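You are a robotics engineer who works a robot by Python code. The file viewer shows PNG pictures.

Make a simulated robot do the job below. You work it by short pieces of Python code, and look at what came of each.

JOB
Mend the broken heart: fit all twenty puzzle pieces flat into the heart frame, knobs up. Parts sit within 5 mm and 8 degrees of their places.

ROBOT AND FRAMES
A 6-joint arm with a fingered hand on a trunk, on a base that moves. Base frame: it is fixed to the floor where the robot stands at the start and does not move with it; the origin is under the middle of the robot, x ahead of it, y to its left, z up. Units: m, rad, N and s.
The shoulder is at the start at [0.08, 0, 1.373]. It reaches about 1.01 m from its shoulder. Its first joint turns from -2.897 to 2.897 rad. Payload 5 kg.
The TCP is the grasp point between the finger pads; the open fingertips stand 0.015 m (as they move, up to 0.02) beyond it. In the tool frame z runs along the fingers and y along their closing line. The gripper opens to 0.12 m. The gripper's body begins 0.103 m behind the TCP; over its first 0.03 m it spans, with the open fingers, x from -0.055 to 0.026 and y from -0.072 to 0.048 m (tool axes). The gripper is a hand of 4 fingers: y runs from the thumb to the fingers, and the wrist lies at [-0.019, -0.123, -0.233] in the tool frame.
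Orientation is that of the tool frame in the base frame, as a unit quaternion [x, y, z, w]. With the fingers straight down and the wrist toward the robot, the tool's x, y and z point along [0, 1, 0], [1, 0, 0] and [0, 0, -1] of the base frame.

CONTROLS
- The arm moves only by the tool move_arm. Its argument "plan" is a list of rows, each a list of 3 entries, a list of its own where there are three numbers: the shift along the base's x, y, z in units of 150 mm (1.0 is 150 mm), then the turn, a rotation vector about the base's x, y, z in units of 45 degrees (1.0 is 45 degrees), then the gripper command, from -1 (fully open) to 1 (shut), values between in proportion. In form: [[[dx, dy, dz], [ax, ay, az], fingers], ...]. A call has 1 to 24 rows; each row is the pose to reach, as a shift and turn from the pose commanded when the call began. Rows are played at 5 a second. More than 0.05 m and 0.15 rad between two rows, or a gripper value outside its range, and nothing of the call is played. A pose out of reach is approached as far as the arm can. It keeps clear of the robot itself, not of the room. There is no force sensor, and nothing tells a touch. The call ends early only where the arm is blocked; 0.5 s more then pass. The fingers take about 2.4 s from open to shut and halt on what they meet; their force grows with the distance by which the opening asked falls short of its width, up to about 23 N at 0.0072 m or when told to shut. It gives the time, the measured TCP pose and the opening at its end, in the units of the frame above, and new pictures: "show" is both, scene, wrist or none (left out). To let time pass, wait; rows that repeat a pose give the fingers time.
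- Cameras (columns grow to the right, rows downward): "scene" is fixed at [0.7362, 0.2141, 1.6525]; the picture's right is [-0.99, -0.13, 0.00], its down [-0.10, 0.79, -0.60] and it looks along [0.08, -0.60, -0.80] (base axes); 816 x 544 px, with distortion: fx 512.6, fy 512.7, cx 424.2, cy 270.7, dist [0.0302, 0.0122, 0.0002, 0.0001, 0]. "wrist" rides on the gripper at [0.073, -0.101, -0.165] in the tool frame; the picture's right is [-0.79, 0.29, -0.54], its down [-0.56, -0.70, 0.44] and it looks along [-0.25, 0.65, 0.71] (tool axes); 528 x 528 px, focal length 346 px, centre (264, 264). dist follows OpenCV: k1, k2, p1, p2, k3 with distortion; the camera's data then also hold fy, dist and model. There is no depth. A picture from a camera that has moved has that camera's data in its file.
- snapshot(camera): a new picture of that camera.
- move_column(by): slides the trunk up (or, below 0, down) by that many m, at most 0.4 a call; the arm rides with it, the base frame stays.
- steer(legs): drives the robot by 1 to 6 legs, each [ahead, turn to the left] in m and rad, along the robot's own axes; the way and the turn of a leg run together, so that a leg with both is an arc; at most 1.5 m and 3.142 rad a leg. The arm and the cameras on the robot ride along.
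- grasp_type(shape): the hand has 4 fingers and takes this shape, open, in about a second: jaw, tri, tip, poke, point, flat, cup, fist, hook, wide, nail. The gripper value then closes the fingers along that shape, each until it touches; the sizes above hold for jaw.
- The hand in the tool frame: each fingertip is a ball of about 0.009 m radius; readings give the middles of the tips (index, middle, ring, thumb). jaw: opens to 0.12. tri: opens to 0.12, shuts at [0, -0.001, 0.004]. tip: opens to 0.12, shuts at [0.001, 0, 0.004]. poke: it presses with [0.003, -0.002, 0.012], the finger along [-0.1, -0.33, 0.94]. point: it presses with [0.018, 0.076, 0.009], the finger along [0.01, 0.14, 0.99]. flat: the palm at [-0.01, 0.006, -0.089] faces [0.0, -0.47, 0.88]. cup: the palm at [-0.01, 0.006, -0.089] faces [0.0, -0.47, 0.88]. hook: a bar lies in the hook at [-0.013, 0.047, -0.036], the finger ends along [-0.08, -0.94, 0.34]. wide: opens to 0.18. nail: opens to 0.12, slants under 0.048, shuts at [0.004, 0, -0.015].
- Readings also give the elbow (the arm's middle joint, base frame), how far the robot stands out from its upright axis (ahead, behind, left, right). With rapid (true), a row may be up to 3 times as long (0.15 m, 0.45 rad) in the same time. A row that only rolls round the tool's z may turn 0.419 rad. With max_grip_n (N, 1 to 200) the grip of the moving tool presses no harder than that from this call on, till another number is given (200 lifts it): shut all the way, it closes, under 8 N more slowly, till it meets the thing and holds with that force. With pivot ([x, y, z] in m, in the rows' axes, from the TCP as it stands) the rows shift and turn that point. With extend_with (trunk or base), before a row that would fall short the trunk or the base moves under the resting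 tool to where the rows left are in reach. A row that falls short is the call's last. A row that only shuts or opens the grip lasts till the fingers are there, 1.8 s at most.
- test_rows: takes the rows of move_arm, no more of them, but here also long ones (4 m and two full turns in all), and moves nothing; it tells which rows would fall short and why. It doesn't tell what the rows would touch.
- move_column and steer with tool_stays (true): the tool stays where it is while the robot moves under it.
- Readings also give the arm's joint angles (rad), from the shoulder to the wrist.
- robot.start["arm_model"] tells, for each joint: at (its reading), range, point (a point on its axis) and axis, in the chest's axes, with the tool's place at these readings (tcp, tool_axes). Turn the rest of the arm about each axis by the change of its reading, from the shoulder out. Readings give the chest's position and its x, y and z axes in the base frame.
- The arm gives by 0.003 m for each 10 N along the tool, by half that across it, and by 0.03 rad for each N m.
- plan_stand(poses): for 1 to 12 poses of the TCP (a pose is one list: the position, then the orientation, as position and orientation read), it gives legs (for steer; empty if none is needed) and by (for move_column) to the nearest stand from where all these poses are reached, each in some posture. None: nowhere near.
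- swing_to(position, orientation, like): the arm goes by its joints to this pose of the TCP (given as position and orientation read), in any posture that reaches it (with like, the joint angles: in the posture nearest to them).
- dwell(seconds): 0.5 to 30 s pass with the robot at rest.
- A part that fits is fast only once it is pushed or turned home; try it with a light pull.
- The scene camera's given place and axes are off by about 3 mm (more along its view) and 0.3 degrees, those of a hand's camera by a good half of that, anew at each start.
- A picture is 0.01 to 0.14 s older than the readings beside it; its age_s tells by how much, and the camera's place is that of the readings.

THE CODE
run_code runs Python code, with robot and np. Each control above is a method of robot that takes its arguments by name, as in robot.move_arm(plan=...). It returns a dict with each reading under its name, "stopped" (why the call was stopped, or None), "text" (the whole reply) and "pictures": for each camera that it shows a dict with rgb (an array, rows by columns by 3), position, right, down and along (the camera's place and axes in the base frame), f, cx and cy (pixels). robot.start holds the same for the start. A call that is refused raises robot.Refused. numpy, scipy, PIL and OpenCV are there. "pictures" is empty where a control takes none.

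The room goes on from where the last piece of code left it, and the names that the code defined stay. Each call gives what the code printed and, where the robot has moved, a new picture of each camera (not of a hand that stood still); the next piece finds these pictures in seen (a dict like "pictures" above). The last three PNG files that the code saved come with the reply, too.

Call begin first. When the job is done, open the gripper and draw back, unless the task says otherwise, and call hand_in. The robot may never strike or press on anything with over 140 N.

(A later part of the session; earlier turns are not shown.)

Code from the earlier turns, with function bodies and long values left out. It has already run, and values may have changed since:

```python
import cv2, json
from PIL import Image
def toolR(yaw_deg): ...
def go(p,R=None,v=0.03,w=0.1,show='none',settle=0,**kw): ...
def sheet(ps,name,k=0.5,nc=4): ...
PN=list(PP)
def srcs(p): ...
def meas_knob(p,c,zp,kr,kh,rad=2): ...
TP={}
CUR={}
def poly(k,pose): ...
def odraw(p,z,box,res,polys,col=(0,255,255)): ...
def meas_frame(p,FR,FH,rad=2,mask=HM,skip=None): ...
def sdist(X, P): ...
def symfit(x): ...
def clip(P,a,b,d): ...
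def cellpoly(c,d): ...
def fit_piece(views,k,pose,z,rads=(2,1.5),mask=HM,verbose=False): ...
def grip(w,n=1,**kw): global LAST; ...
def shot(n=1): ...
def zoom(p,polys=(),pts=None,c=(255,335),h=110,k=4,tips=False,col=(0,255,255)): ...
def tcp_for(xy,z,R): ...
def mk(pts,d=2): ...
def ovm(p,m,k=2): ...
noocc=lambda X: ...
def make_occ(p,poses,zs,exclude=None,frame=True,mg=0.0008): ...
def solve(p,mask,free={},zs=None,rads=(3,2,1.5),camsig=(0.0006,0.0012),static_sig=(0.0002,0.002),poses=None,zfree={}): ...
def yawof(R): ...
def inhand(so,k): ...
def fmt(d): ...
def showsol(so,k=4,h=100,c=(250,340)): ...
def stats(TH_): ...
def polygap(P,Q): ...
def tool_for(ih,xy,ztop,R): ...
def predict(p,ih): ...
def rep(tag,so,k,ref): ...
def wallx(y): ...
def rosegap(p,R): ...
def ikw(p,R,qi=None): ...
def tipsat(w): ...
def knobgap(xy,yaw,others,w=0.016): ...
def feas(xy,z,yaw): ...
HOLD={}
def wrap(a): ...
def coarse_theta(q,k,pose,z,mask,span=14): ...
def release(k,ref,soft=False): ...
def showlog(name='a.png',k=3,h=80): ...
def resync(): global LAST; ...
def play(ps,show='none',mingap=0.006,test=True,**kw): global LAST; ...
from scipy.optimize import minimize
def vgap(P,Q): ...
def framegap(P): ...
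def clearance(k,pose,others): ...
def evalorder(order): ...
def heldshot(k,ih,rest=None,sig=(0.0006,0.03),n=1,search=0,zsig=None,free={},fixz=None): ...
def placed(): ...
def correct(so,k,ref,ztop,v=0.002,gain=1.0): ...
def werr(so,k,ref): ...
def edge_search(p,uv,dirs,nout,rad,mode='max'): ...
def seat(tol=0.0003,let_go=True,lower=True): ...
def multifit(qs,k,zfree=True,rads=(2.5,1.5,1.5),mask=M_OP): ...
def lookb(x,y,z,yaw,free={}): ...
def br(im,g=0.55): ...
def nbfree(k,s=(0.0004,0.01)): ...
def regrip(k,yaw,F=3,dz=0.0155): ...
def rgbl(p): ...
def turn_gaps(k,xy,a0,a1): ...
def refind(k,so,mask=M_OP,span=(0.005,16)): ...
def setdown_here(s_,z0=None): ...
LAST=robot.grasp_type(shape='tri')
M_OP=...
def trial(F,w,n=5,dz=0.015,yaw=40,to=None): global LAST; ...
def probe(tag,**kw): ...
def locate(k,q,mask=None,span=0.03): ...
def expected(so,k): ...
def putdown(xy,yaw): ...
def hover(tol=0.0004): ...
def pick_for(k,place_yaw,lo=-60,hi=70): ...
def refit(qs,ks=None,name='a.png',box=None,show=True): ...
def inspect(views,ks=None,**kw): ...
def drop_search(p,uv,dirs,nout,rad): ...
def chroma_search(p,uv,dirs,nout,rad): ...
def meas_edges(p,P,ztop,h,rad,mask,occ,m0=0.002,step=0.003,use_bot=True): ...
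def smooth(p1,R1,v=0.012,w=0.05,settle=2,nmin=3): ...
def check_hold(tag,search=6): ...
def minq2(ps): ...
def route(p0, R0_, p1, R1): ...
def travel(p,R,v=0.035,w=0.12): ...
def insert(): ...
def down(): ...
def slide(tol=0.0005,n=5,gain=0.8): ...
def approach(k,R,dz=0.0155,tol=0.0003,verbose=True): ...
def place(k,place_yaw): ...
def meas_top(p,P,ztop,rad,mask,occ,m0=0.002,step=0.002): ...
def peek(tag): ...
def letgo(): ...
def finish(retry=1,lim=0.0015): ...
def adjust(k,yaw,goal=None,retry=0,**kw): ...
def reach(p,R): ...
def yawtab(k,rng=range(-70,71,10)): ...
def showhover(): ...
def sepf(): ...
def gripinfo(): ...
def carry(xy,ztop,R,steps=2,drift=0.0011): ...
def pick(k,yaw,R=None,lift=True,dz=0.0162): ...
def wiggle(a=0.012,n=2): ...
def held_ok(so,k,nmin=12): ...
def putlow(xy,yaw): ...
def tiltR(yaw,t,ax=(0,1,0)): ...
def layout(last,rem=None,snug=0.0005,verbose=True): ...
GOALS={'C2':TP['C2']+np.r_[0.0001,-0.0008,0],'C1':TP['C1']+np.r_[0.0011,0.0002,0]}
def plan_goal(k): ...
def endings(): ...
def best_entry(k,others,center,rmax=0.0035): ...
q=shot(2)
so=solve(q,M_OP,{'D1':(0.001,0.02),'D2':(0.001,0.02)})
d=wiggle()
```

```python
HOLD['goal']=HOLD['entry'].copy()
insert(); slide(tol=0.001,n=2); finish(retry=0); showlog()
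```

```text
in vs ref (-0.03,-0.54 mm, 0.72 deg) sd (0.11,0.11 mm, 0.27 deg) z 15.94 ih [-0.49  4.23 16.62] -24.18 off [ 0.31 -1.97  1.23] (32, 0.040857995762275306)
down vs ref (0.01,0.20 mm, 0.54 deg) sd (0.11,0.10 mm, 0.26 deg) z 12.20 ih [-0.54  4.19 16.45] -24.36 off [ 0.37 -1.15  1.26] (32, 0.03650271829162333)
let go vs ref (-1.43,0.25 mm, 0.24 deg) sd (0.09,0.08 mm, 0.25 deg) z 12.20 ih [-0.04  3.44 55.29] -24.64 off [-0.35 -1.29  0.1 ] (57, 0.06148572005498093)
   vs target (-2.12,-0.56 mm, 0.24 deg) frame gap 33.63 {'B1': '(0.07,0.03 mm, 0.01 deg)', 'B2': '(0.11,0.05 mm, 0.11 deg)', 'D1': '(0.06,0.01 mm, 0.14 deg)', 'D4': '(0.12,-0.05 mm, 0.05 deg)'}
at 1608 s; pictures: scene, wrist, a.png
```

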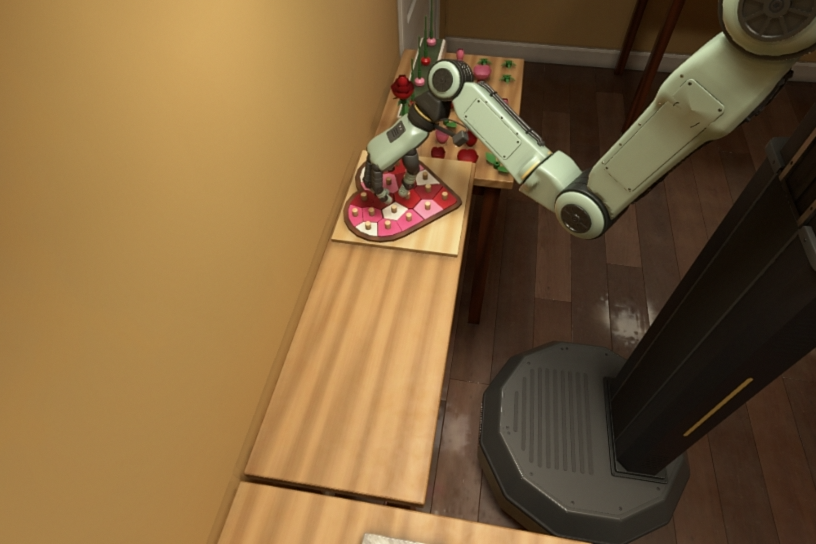

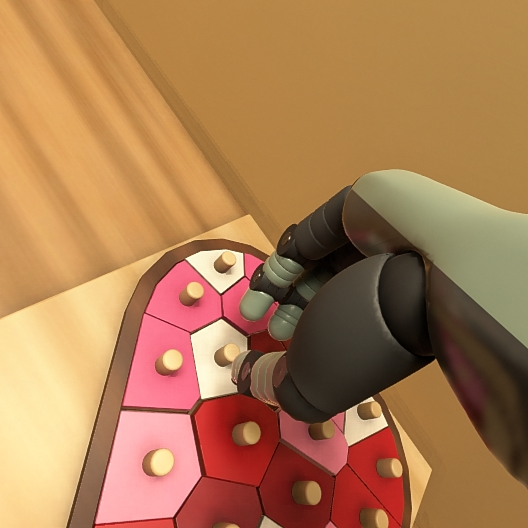

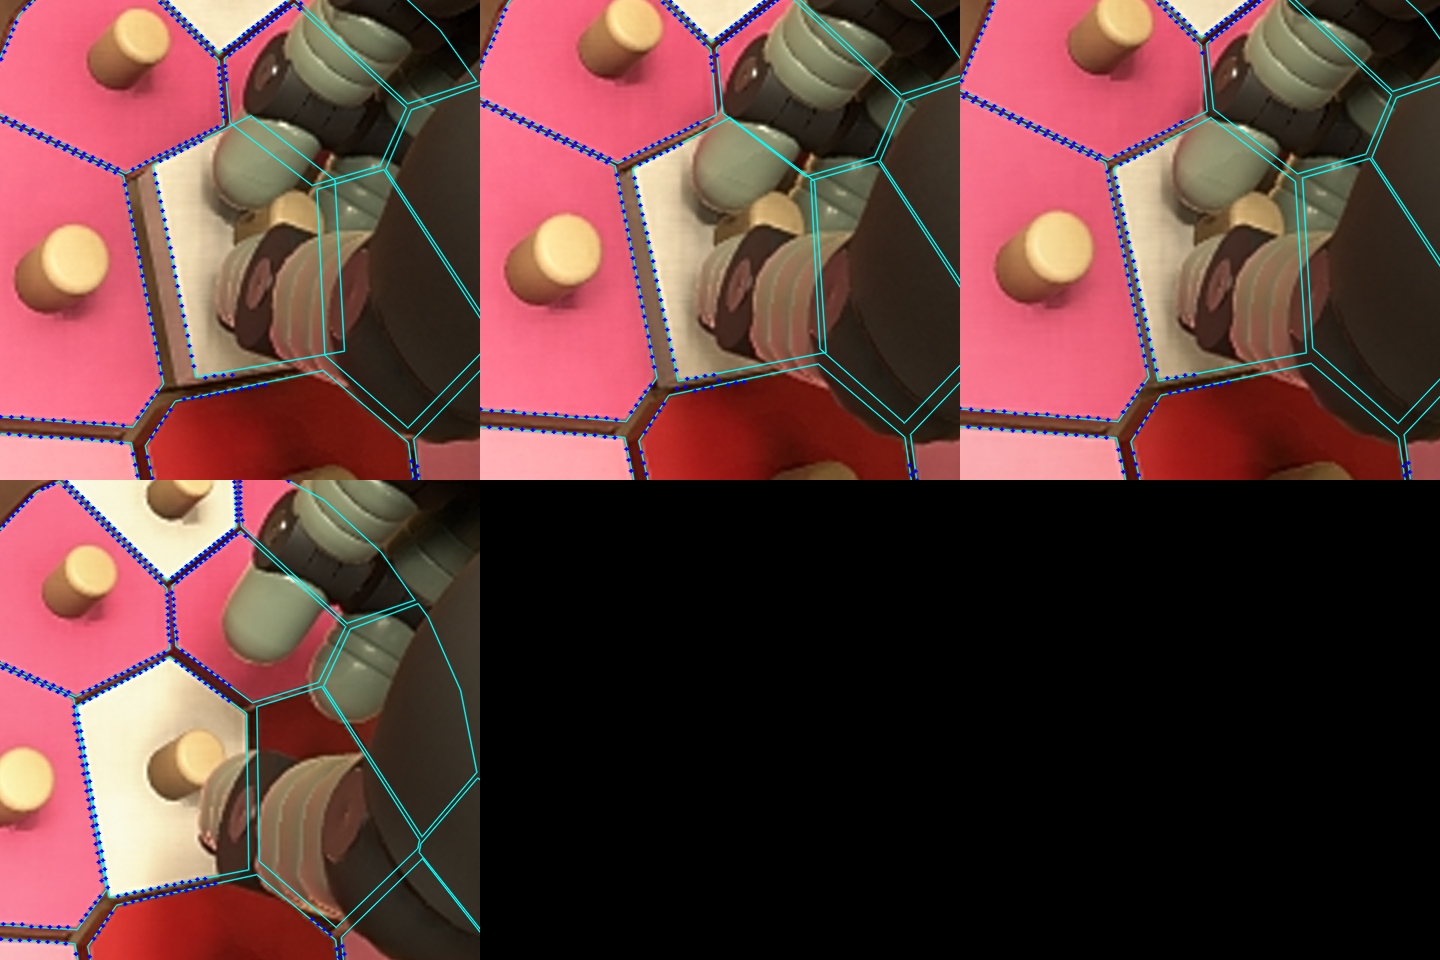

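```python
views=[(0.90,-0.58,0.89,20),(0.94,-0.56,0.89,45),(0.95,-0.62,0.89,0),(0.955,-0.69,0.89,-25),(0.93,-0.72,0.89,-45),(0.88,-0.70,0.89,-10),(0.85,-0.64,0.89,5),(0.86,-0.58,0.89,45),(0.93,-0.62,0.89,50)]
qs=inspect(views,show=False)
E=np.array([[np.linalg.norm((CUR[k]-TP[k])[:2])*1e3,abs(np.degrees(wrap(CUR[k][2]-TP[k][2])))] for k in PN]); print('worst mm, deg',E.max(0))
sheet(qs,'a.png',1,3)
```

```text
A0 cell 19 vs target (-0.18,-1.00 mm, 0.18 deg) moved (0.26,-0.41 mm, 0.00 deg) n 434 med 0.18 dz 0.42 frame 0.36
A1 cell 1 vs target (0.33,0.81 mm, -0.21 deg) moved (0.10,-0.00 mm, 0.10 deg) n 340 med 0.11 dz 0.27 frame -0.33
A2 cell 20 vs target (0.09,-1.25 mm, 0.07 deg) moved (0.12,-0.06 mm, -0.05 deg) n 464 med 0.12 dz -0.28 frame -0.66
A3 cell 15 vs target (0.29,-1.17 mm, -0.50 deg) moved (-0.39,-0.11 mm, -0.44 deg) n 249 med 0.13 dz 0.30 frame -0.67
A4 cell 14 vs target (-0.93,-1.57 mm, 0.17 deg) moved (-0.54,0.15 mm, -0.50 deg) n 571 med 0.34 dz 0.15 frame 30.28
B0 cell 10 vs target (-1.73,-0.65 mm, 0.04 deg) moved (-0.09,-0.10 mm, -0.10 deg) n 465 med 0.15 dz -0.34 frame -0.12
B1 cell 6 vs target (-0.81,-0.13 mm, -0.49 deg) moved (0.03,-0.10 mm, -0.05 deg) n 439 med 0.15 dz -0.51 frame 0.07
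B2 cell 4 vs target (0.13,0.23 mm, 0.15 deg) moved (0.11,-0.10 mm, 0.10 deg) n 380 med 0.12 dz -0.29 frame 23.53
B3 cell 12 vs target (-0.93,-0.79 mm, 0.80 deg) moved (-0.03,-0.15 mm, -0.10 deg) n 368 med 0.17 dz -0.94 frame -0.72
B4 cell 16 vs target (0.26,-1.17 mm, 0.14 deg) moved (-0.45,-0.77 mm, -0.48 deg) n 429 med 0.21 dz -0.35 frame -0.58
C0 cell 18 vs target (-0.28,0.19 mm, 0.46 deg) moved (-0.06,0.11 mm, 0.16 deg) n 389 med 0.15 dz 0.41 frame 0.60
C1 cell 5 vs target (0.92,0.18 mm, -0.43 deg) moved (0.06,0.17 mm, -0.46 deg) n 511 med 0.24 dz -0.39 frame 30.95
C2 cell 17 vs target (0.12,-1.44 mm, -0.15 deg) moved (-0.23,0.03 mm, 0.09 deg) n 592 med 0.16 dz 0.07 frame 34.24
C3 cell 11 vs target (-1.03,-0.44 mm, 0.14 deg) moved (-0.09,-0.42 mm, -0.18 deg) n 217 med 0.09 dz -0.56 frame -0.55
C4 cell 2 vs target (0.88,0.59 mm, 0.42 deg) moved (0.28,0.47 mm, -0.33 deg) n 422 med 0.16 dz -0.23 frame -0.15
D0 cell 3 vs target (-0.47,0.90 mm, -0.34 deg) moved (-0.05,0.04 mm, -0.21 deg) n 361 med 0.13 dz 0.42 frame -0.42
D1 cell 9 vs target (-0.54,-2.09 mm, 0.93 deg) moved (-0.14,-0.08 mm, 0.07 deg) n 664 med 0.22 dz 0.32 frame 43.75
D2 cell 7 vs target (-2.08,-0.71 mm, 0.22 deg) moved (0.03,-0.16 mm, -0.02 deg) n 525 med 0.17 dz 0.54 frame 33.77
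D3 cell 13 vs target (-0.56,-0.78 mm, -0.10 deg) moved (-0.08,0.33 mm, -0.16 deg) n 287 med 0.15 dz 0.54 frame -0.39
D4 cell 8 vs target (-0.81,0.62 mm, 0.26 deg) moved (-0.14,-0.00 mm, 0.12 deg) n 506 med 0.19 dz -0.77 frame -0.54
worst mm, deg [2.2024 0.9266]
at 1625 s; pictures: scene, wrist, a.png
```

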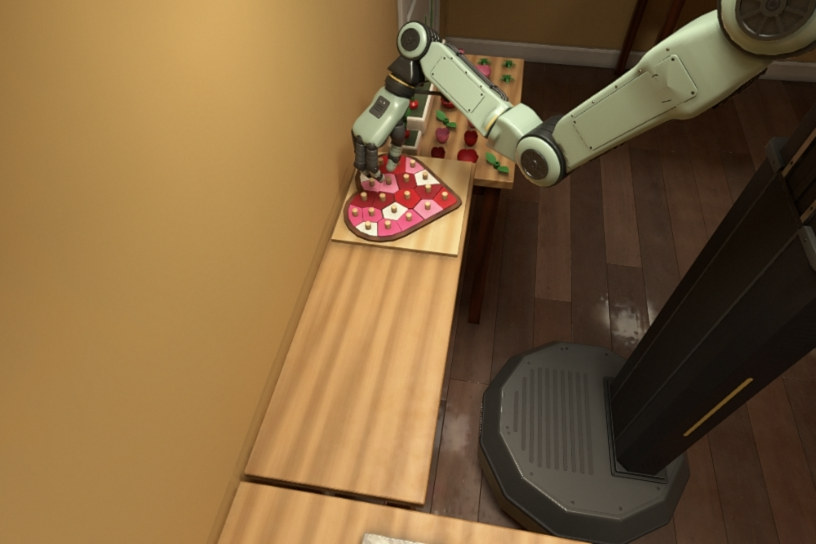

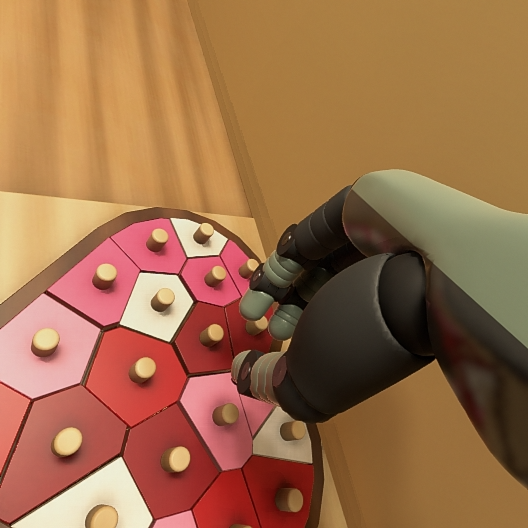

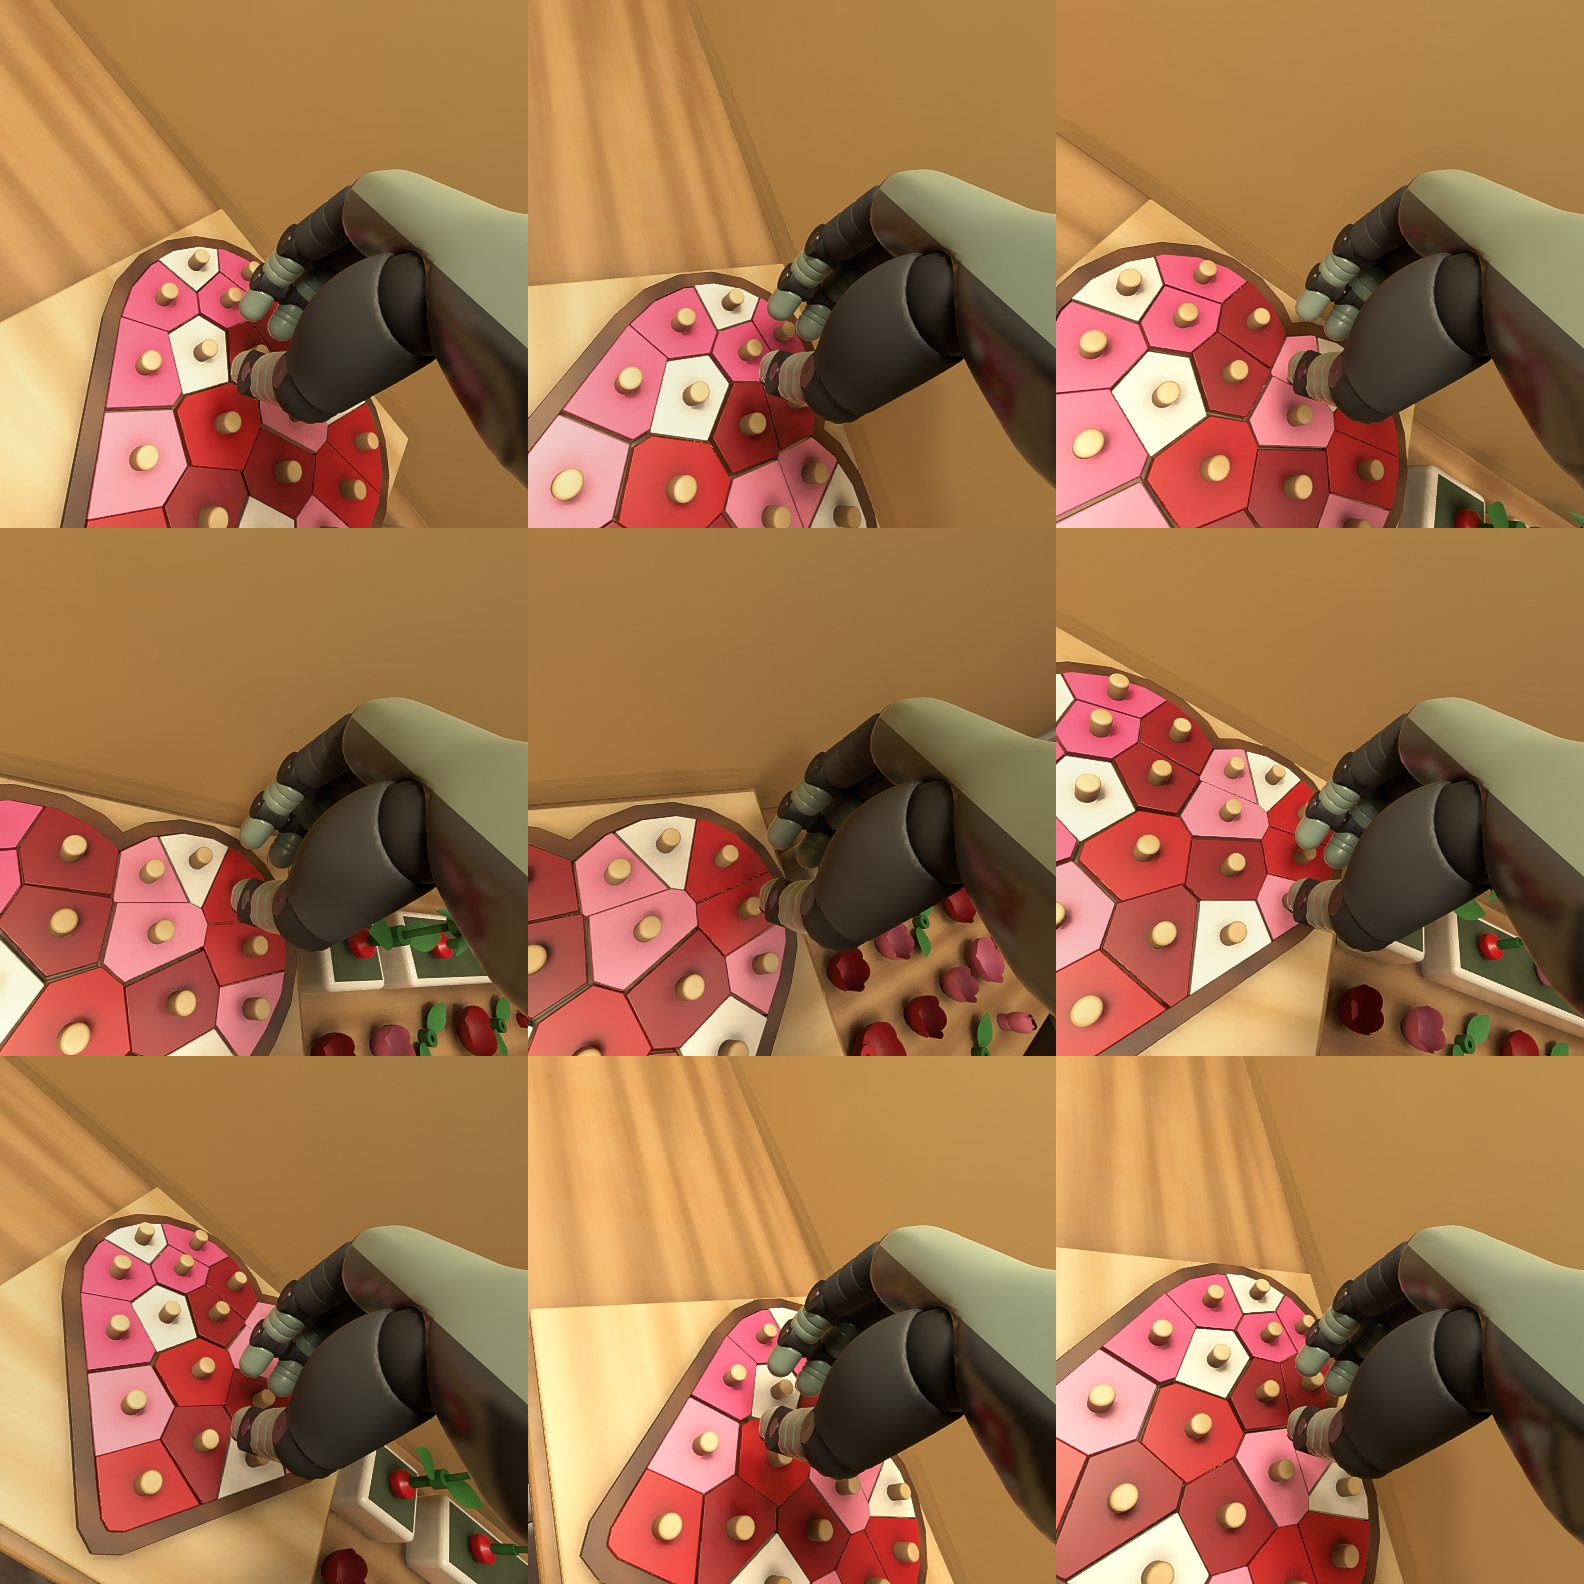

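```python
travel([0.87,-0.42,0.885],toolR(-50)); qa=shot(2)
travel([0.88,-0.30,0.885],toolR(-10))
go([0.88,-0.28,1.02],v=0.025,settle=2)
grip(0.12,4,max_grip_n=200); print(LAST['text'][:400])
s=robot.snapshot(camera='scene')['pictures']['scene']['rgb']
a=cv2.resize(qa['rgb'][0:260,130:450],None,fx=3,fy=3,interpolation=cv2.INTER_CUBIC)
b=cv2.resize(s[135:265,320:480],None,fx=6,fy=6,interpolation=cv2.INTER_CUBIC)
Image.fromarray(np.hstack([a,b])).save('a.png')
```

```text
clock: 1638.9
position: [0.8814, -0.2822, 1.0214]
orientation: [0.768, 0.641, 0.001, 0.005]
width: 0.1134
shape: tri
fingertips: [[0.0109, 0.0687, 0.0042], [-0.011, 0.0688, 0.0045], [-0.0331, -0.0081, -0.0654], [-0.0001, -0.0696, 0.0017]]
joint angles: [-0.3, 0.145, 0.0, 2.328, -0.293, -1.862, 0.293]
elbow: [0.523, -0.3453, 1.0117]
joints allow a turn about the tool's z of: [0.349, -1.222]
trunk t
at 1639 s; pictures: scene, wrist, a.png
```

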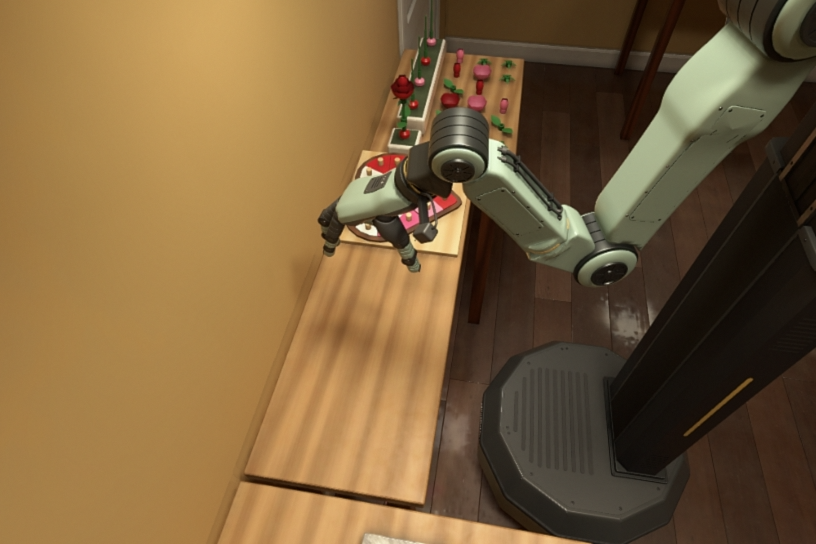

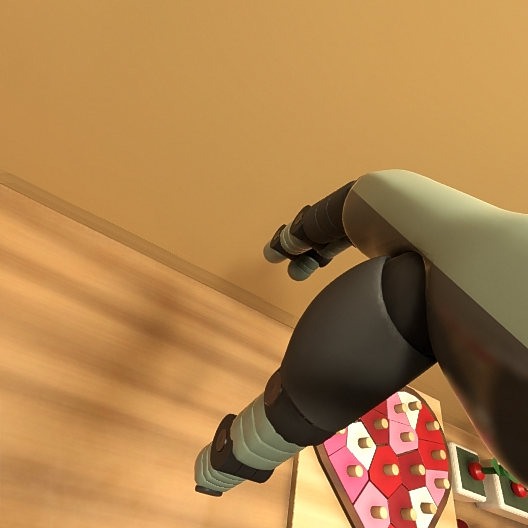

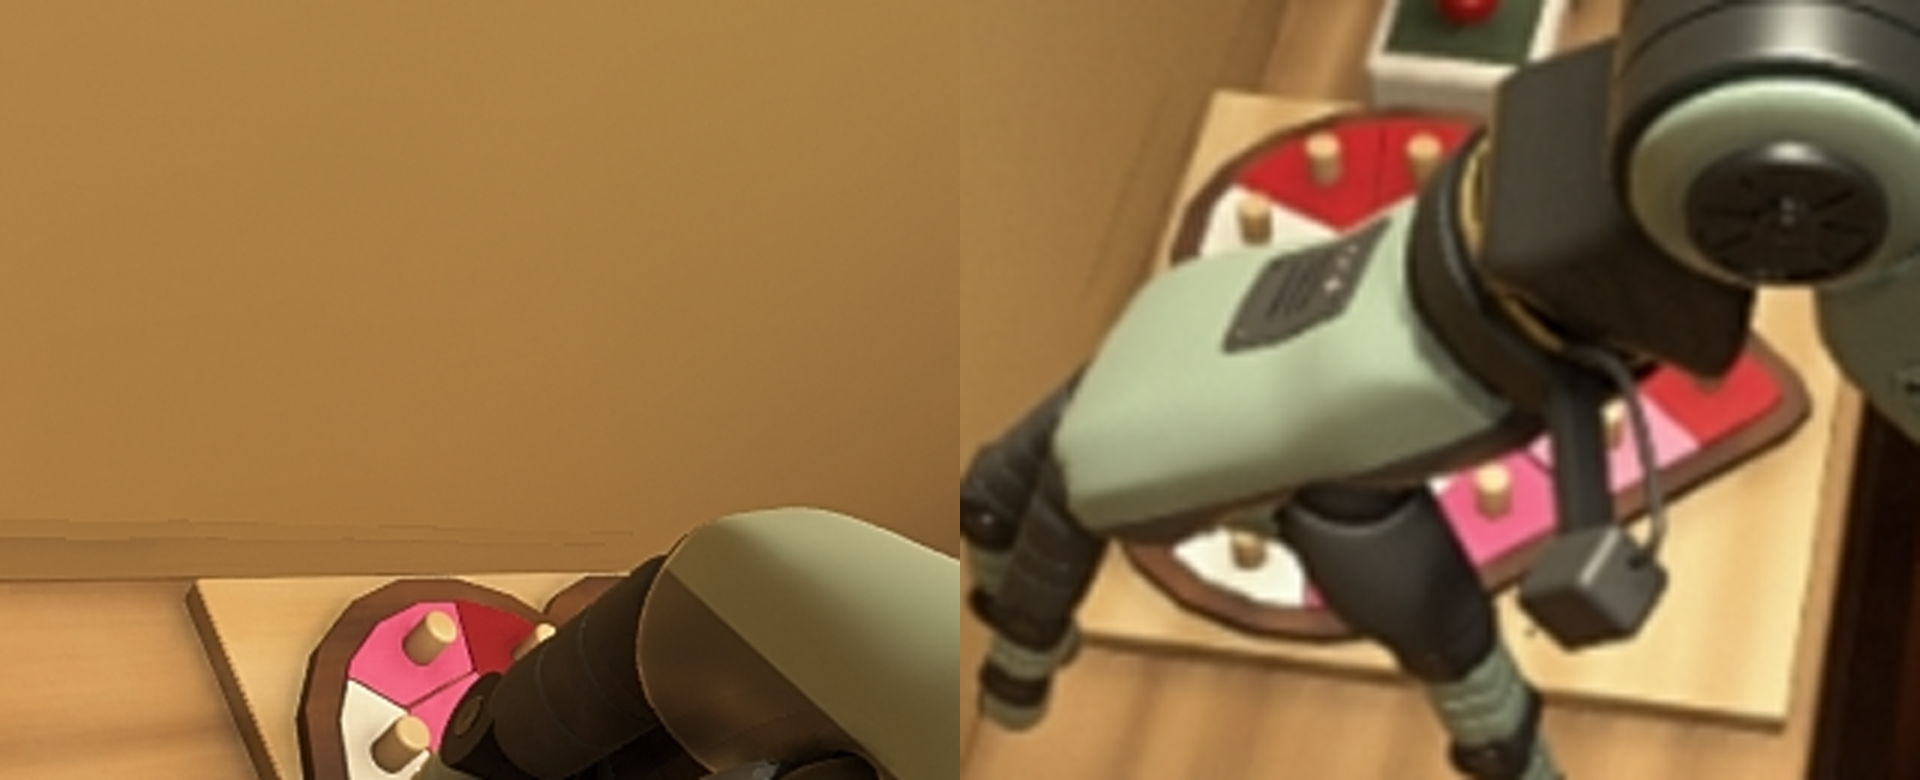

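```python
go([0.85,-0.06,1.0],v=0.025,settle=2); robot.dwell(seconds=2)
s=robot.snapshot(camera='scene')['pictures']['scene']['rgb']; s0=robot.start['pictures']['scene']['rgb']
f=lambda im: cv2.resize(im[0:265,320:540],None,fx=3.5,fy=3.5,interpolation=cv2.INTER_CUBIC)
Image.fromarray(np.hstack([f(s0),f(s)])).save('a.png')
```

```text
at 1646 s; pictures: scene, wrist, a.png
```

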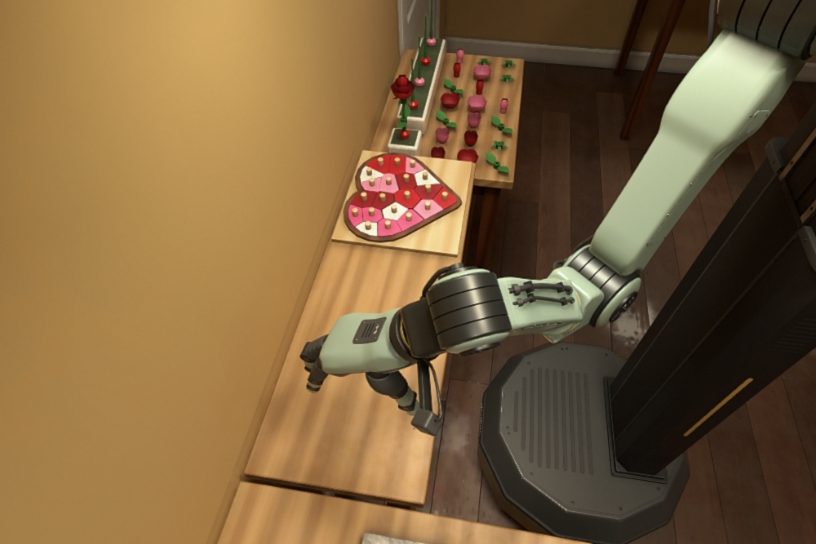

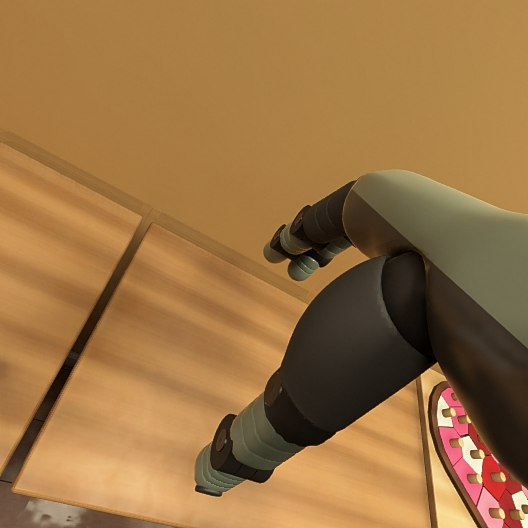

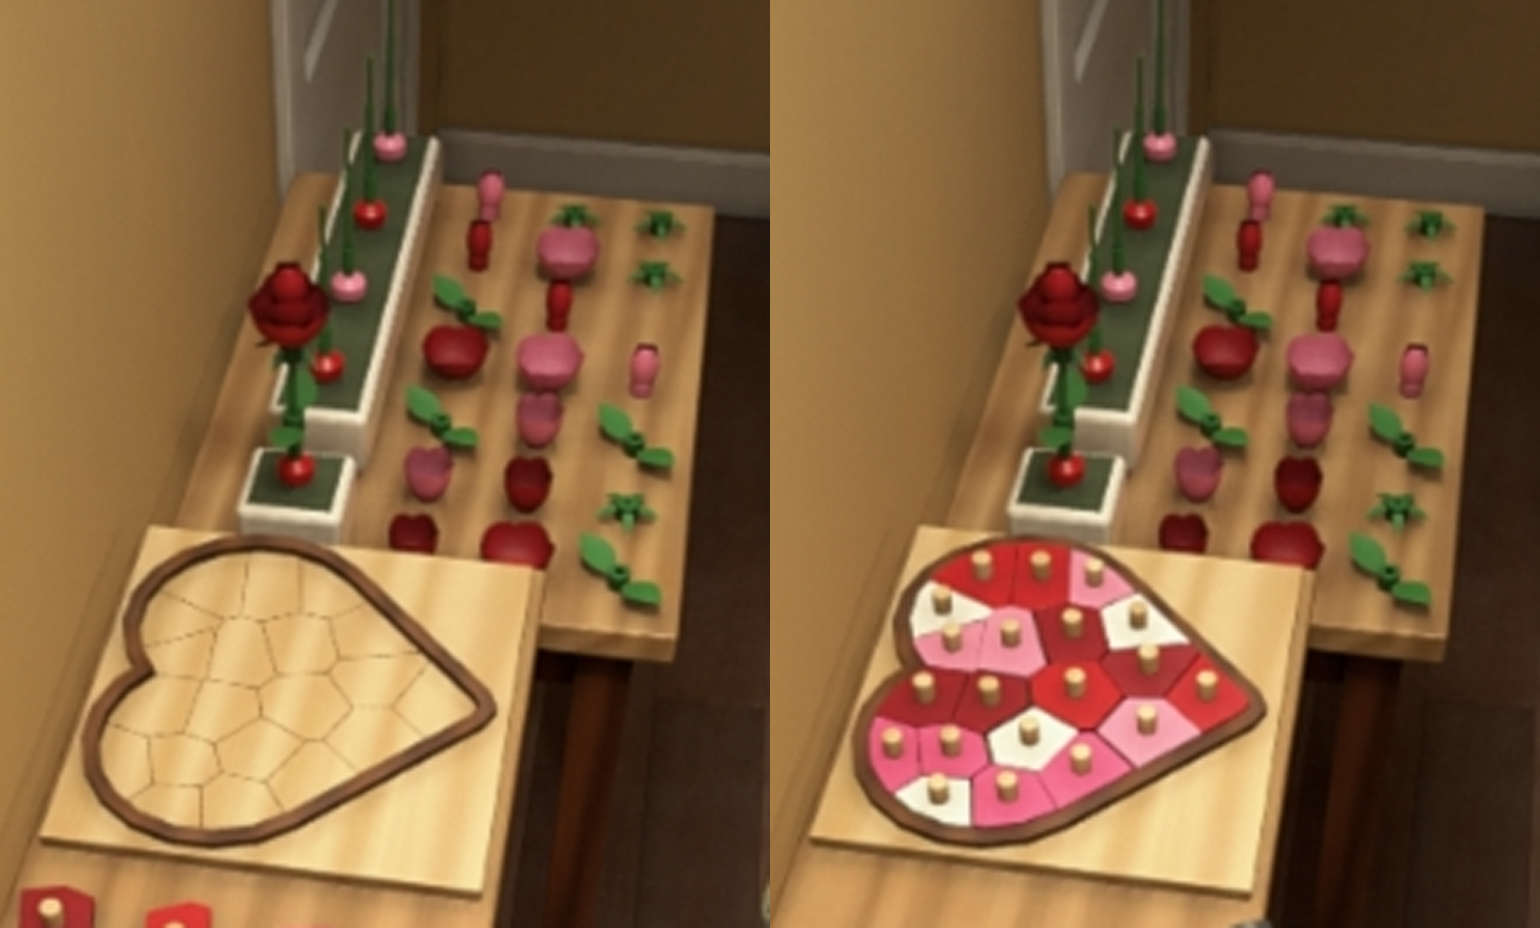

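Request:
hand_in()

```text
Handed in.
```

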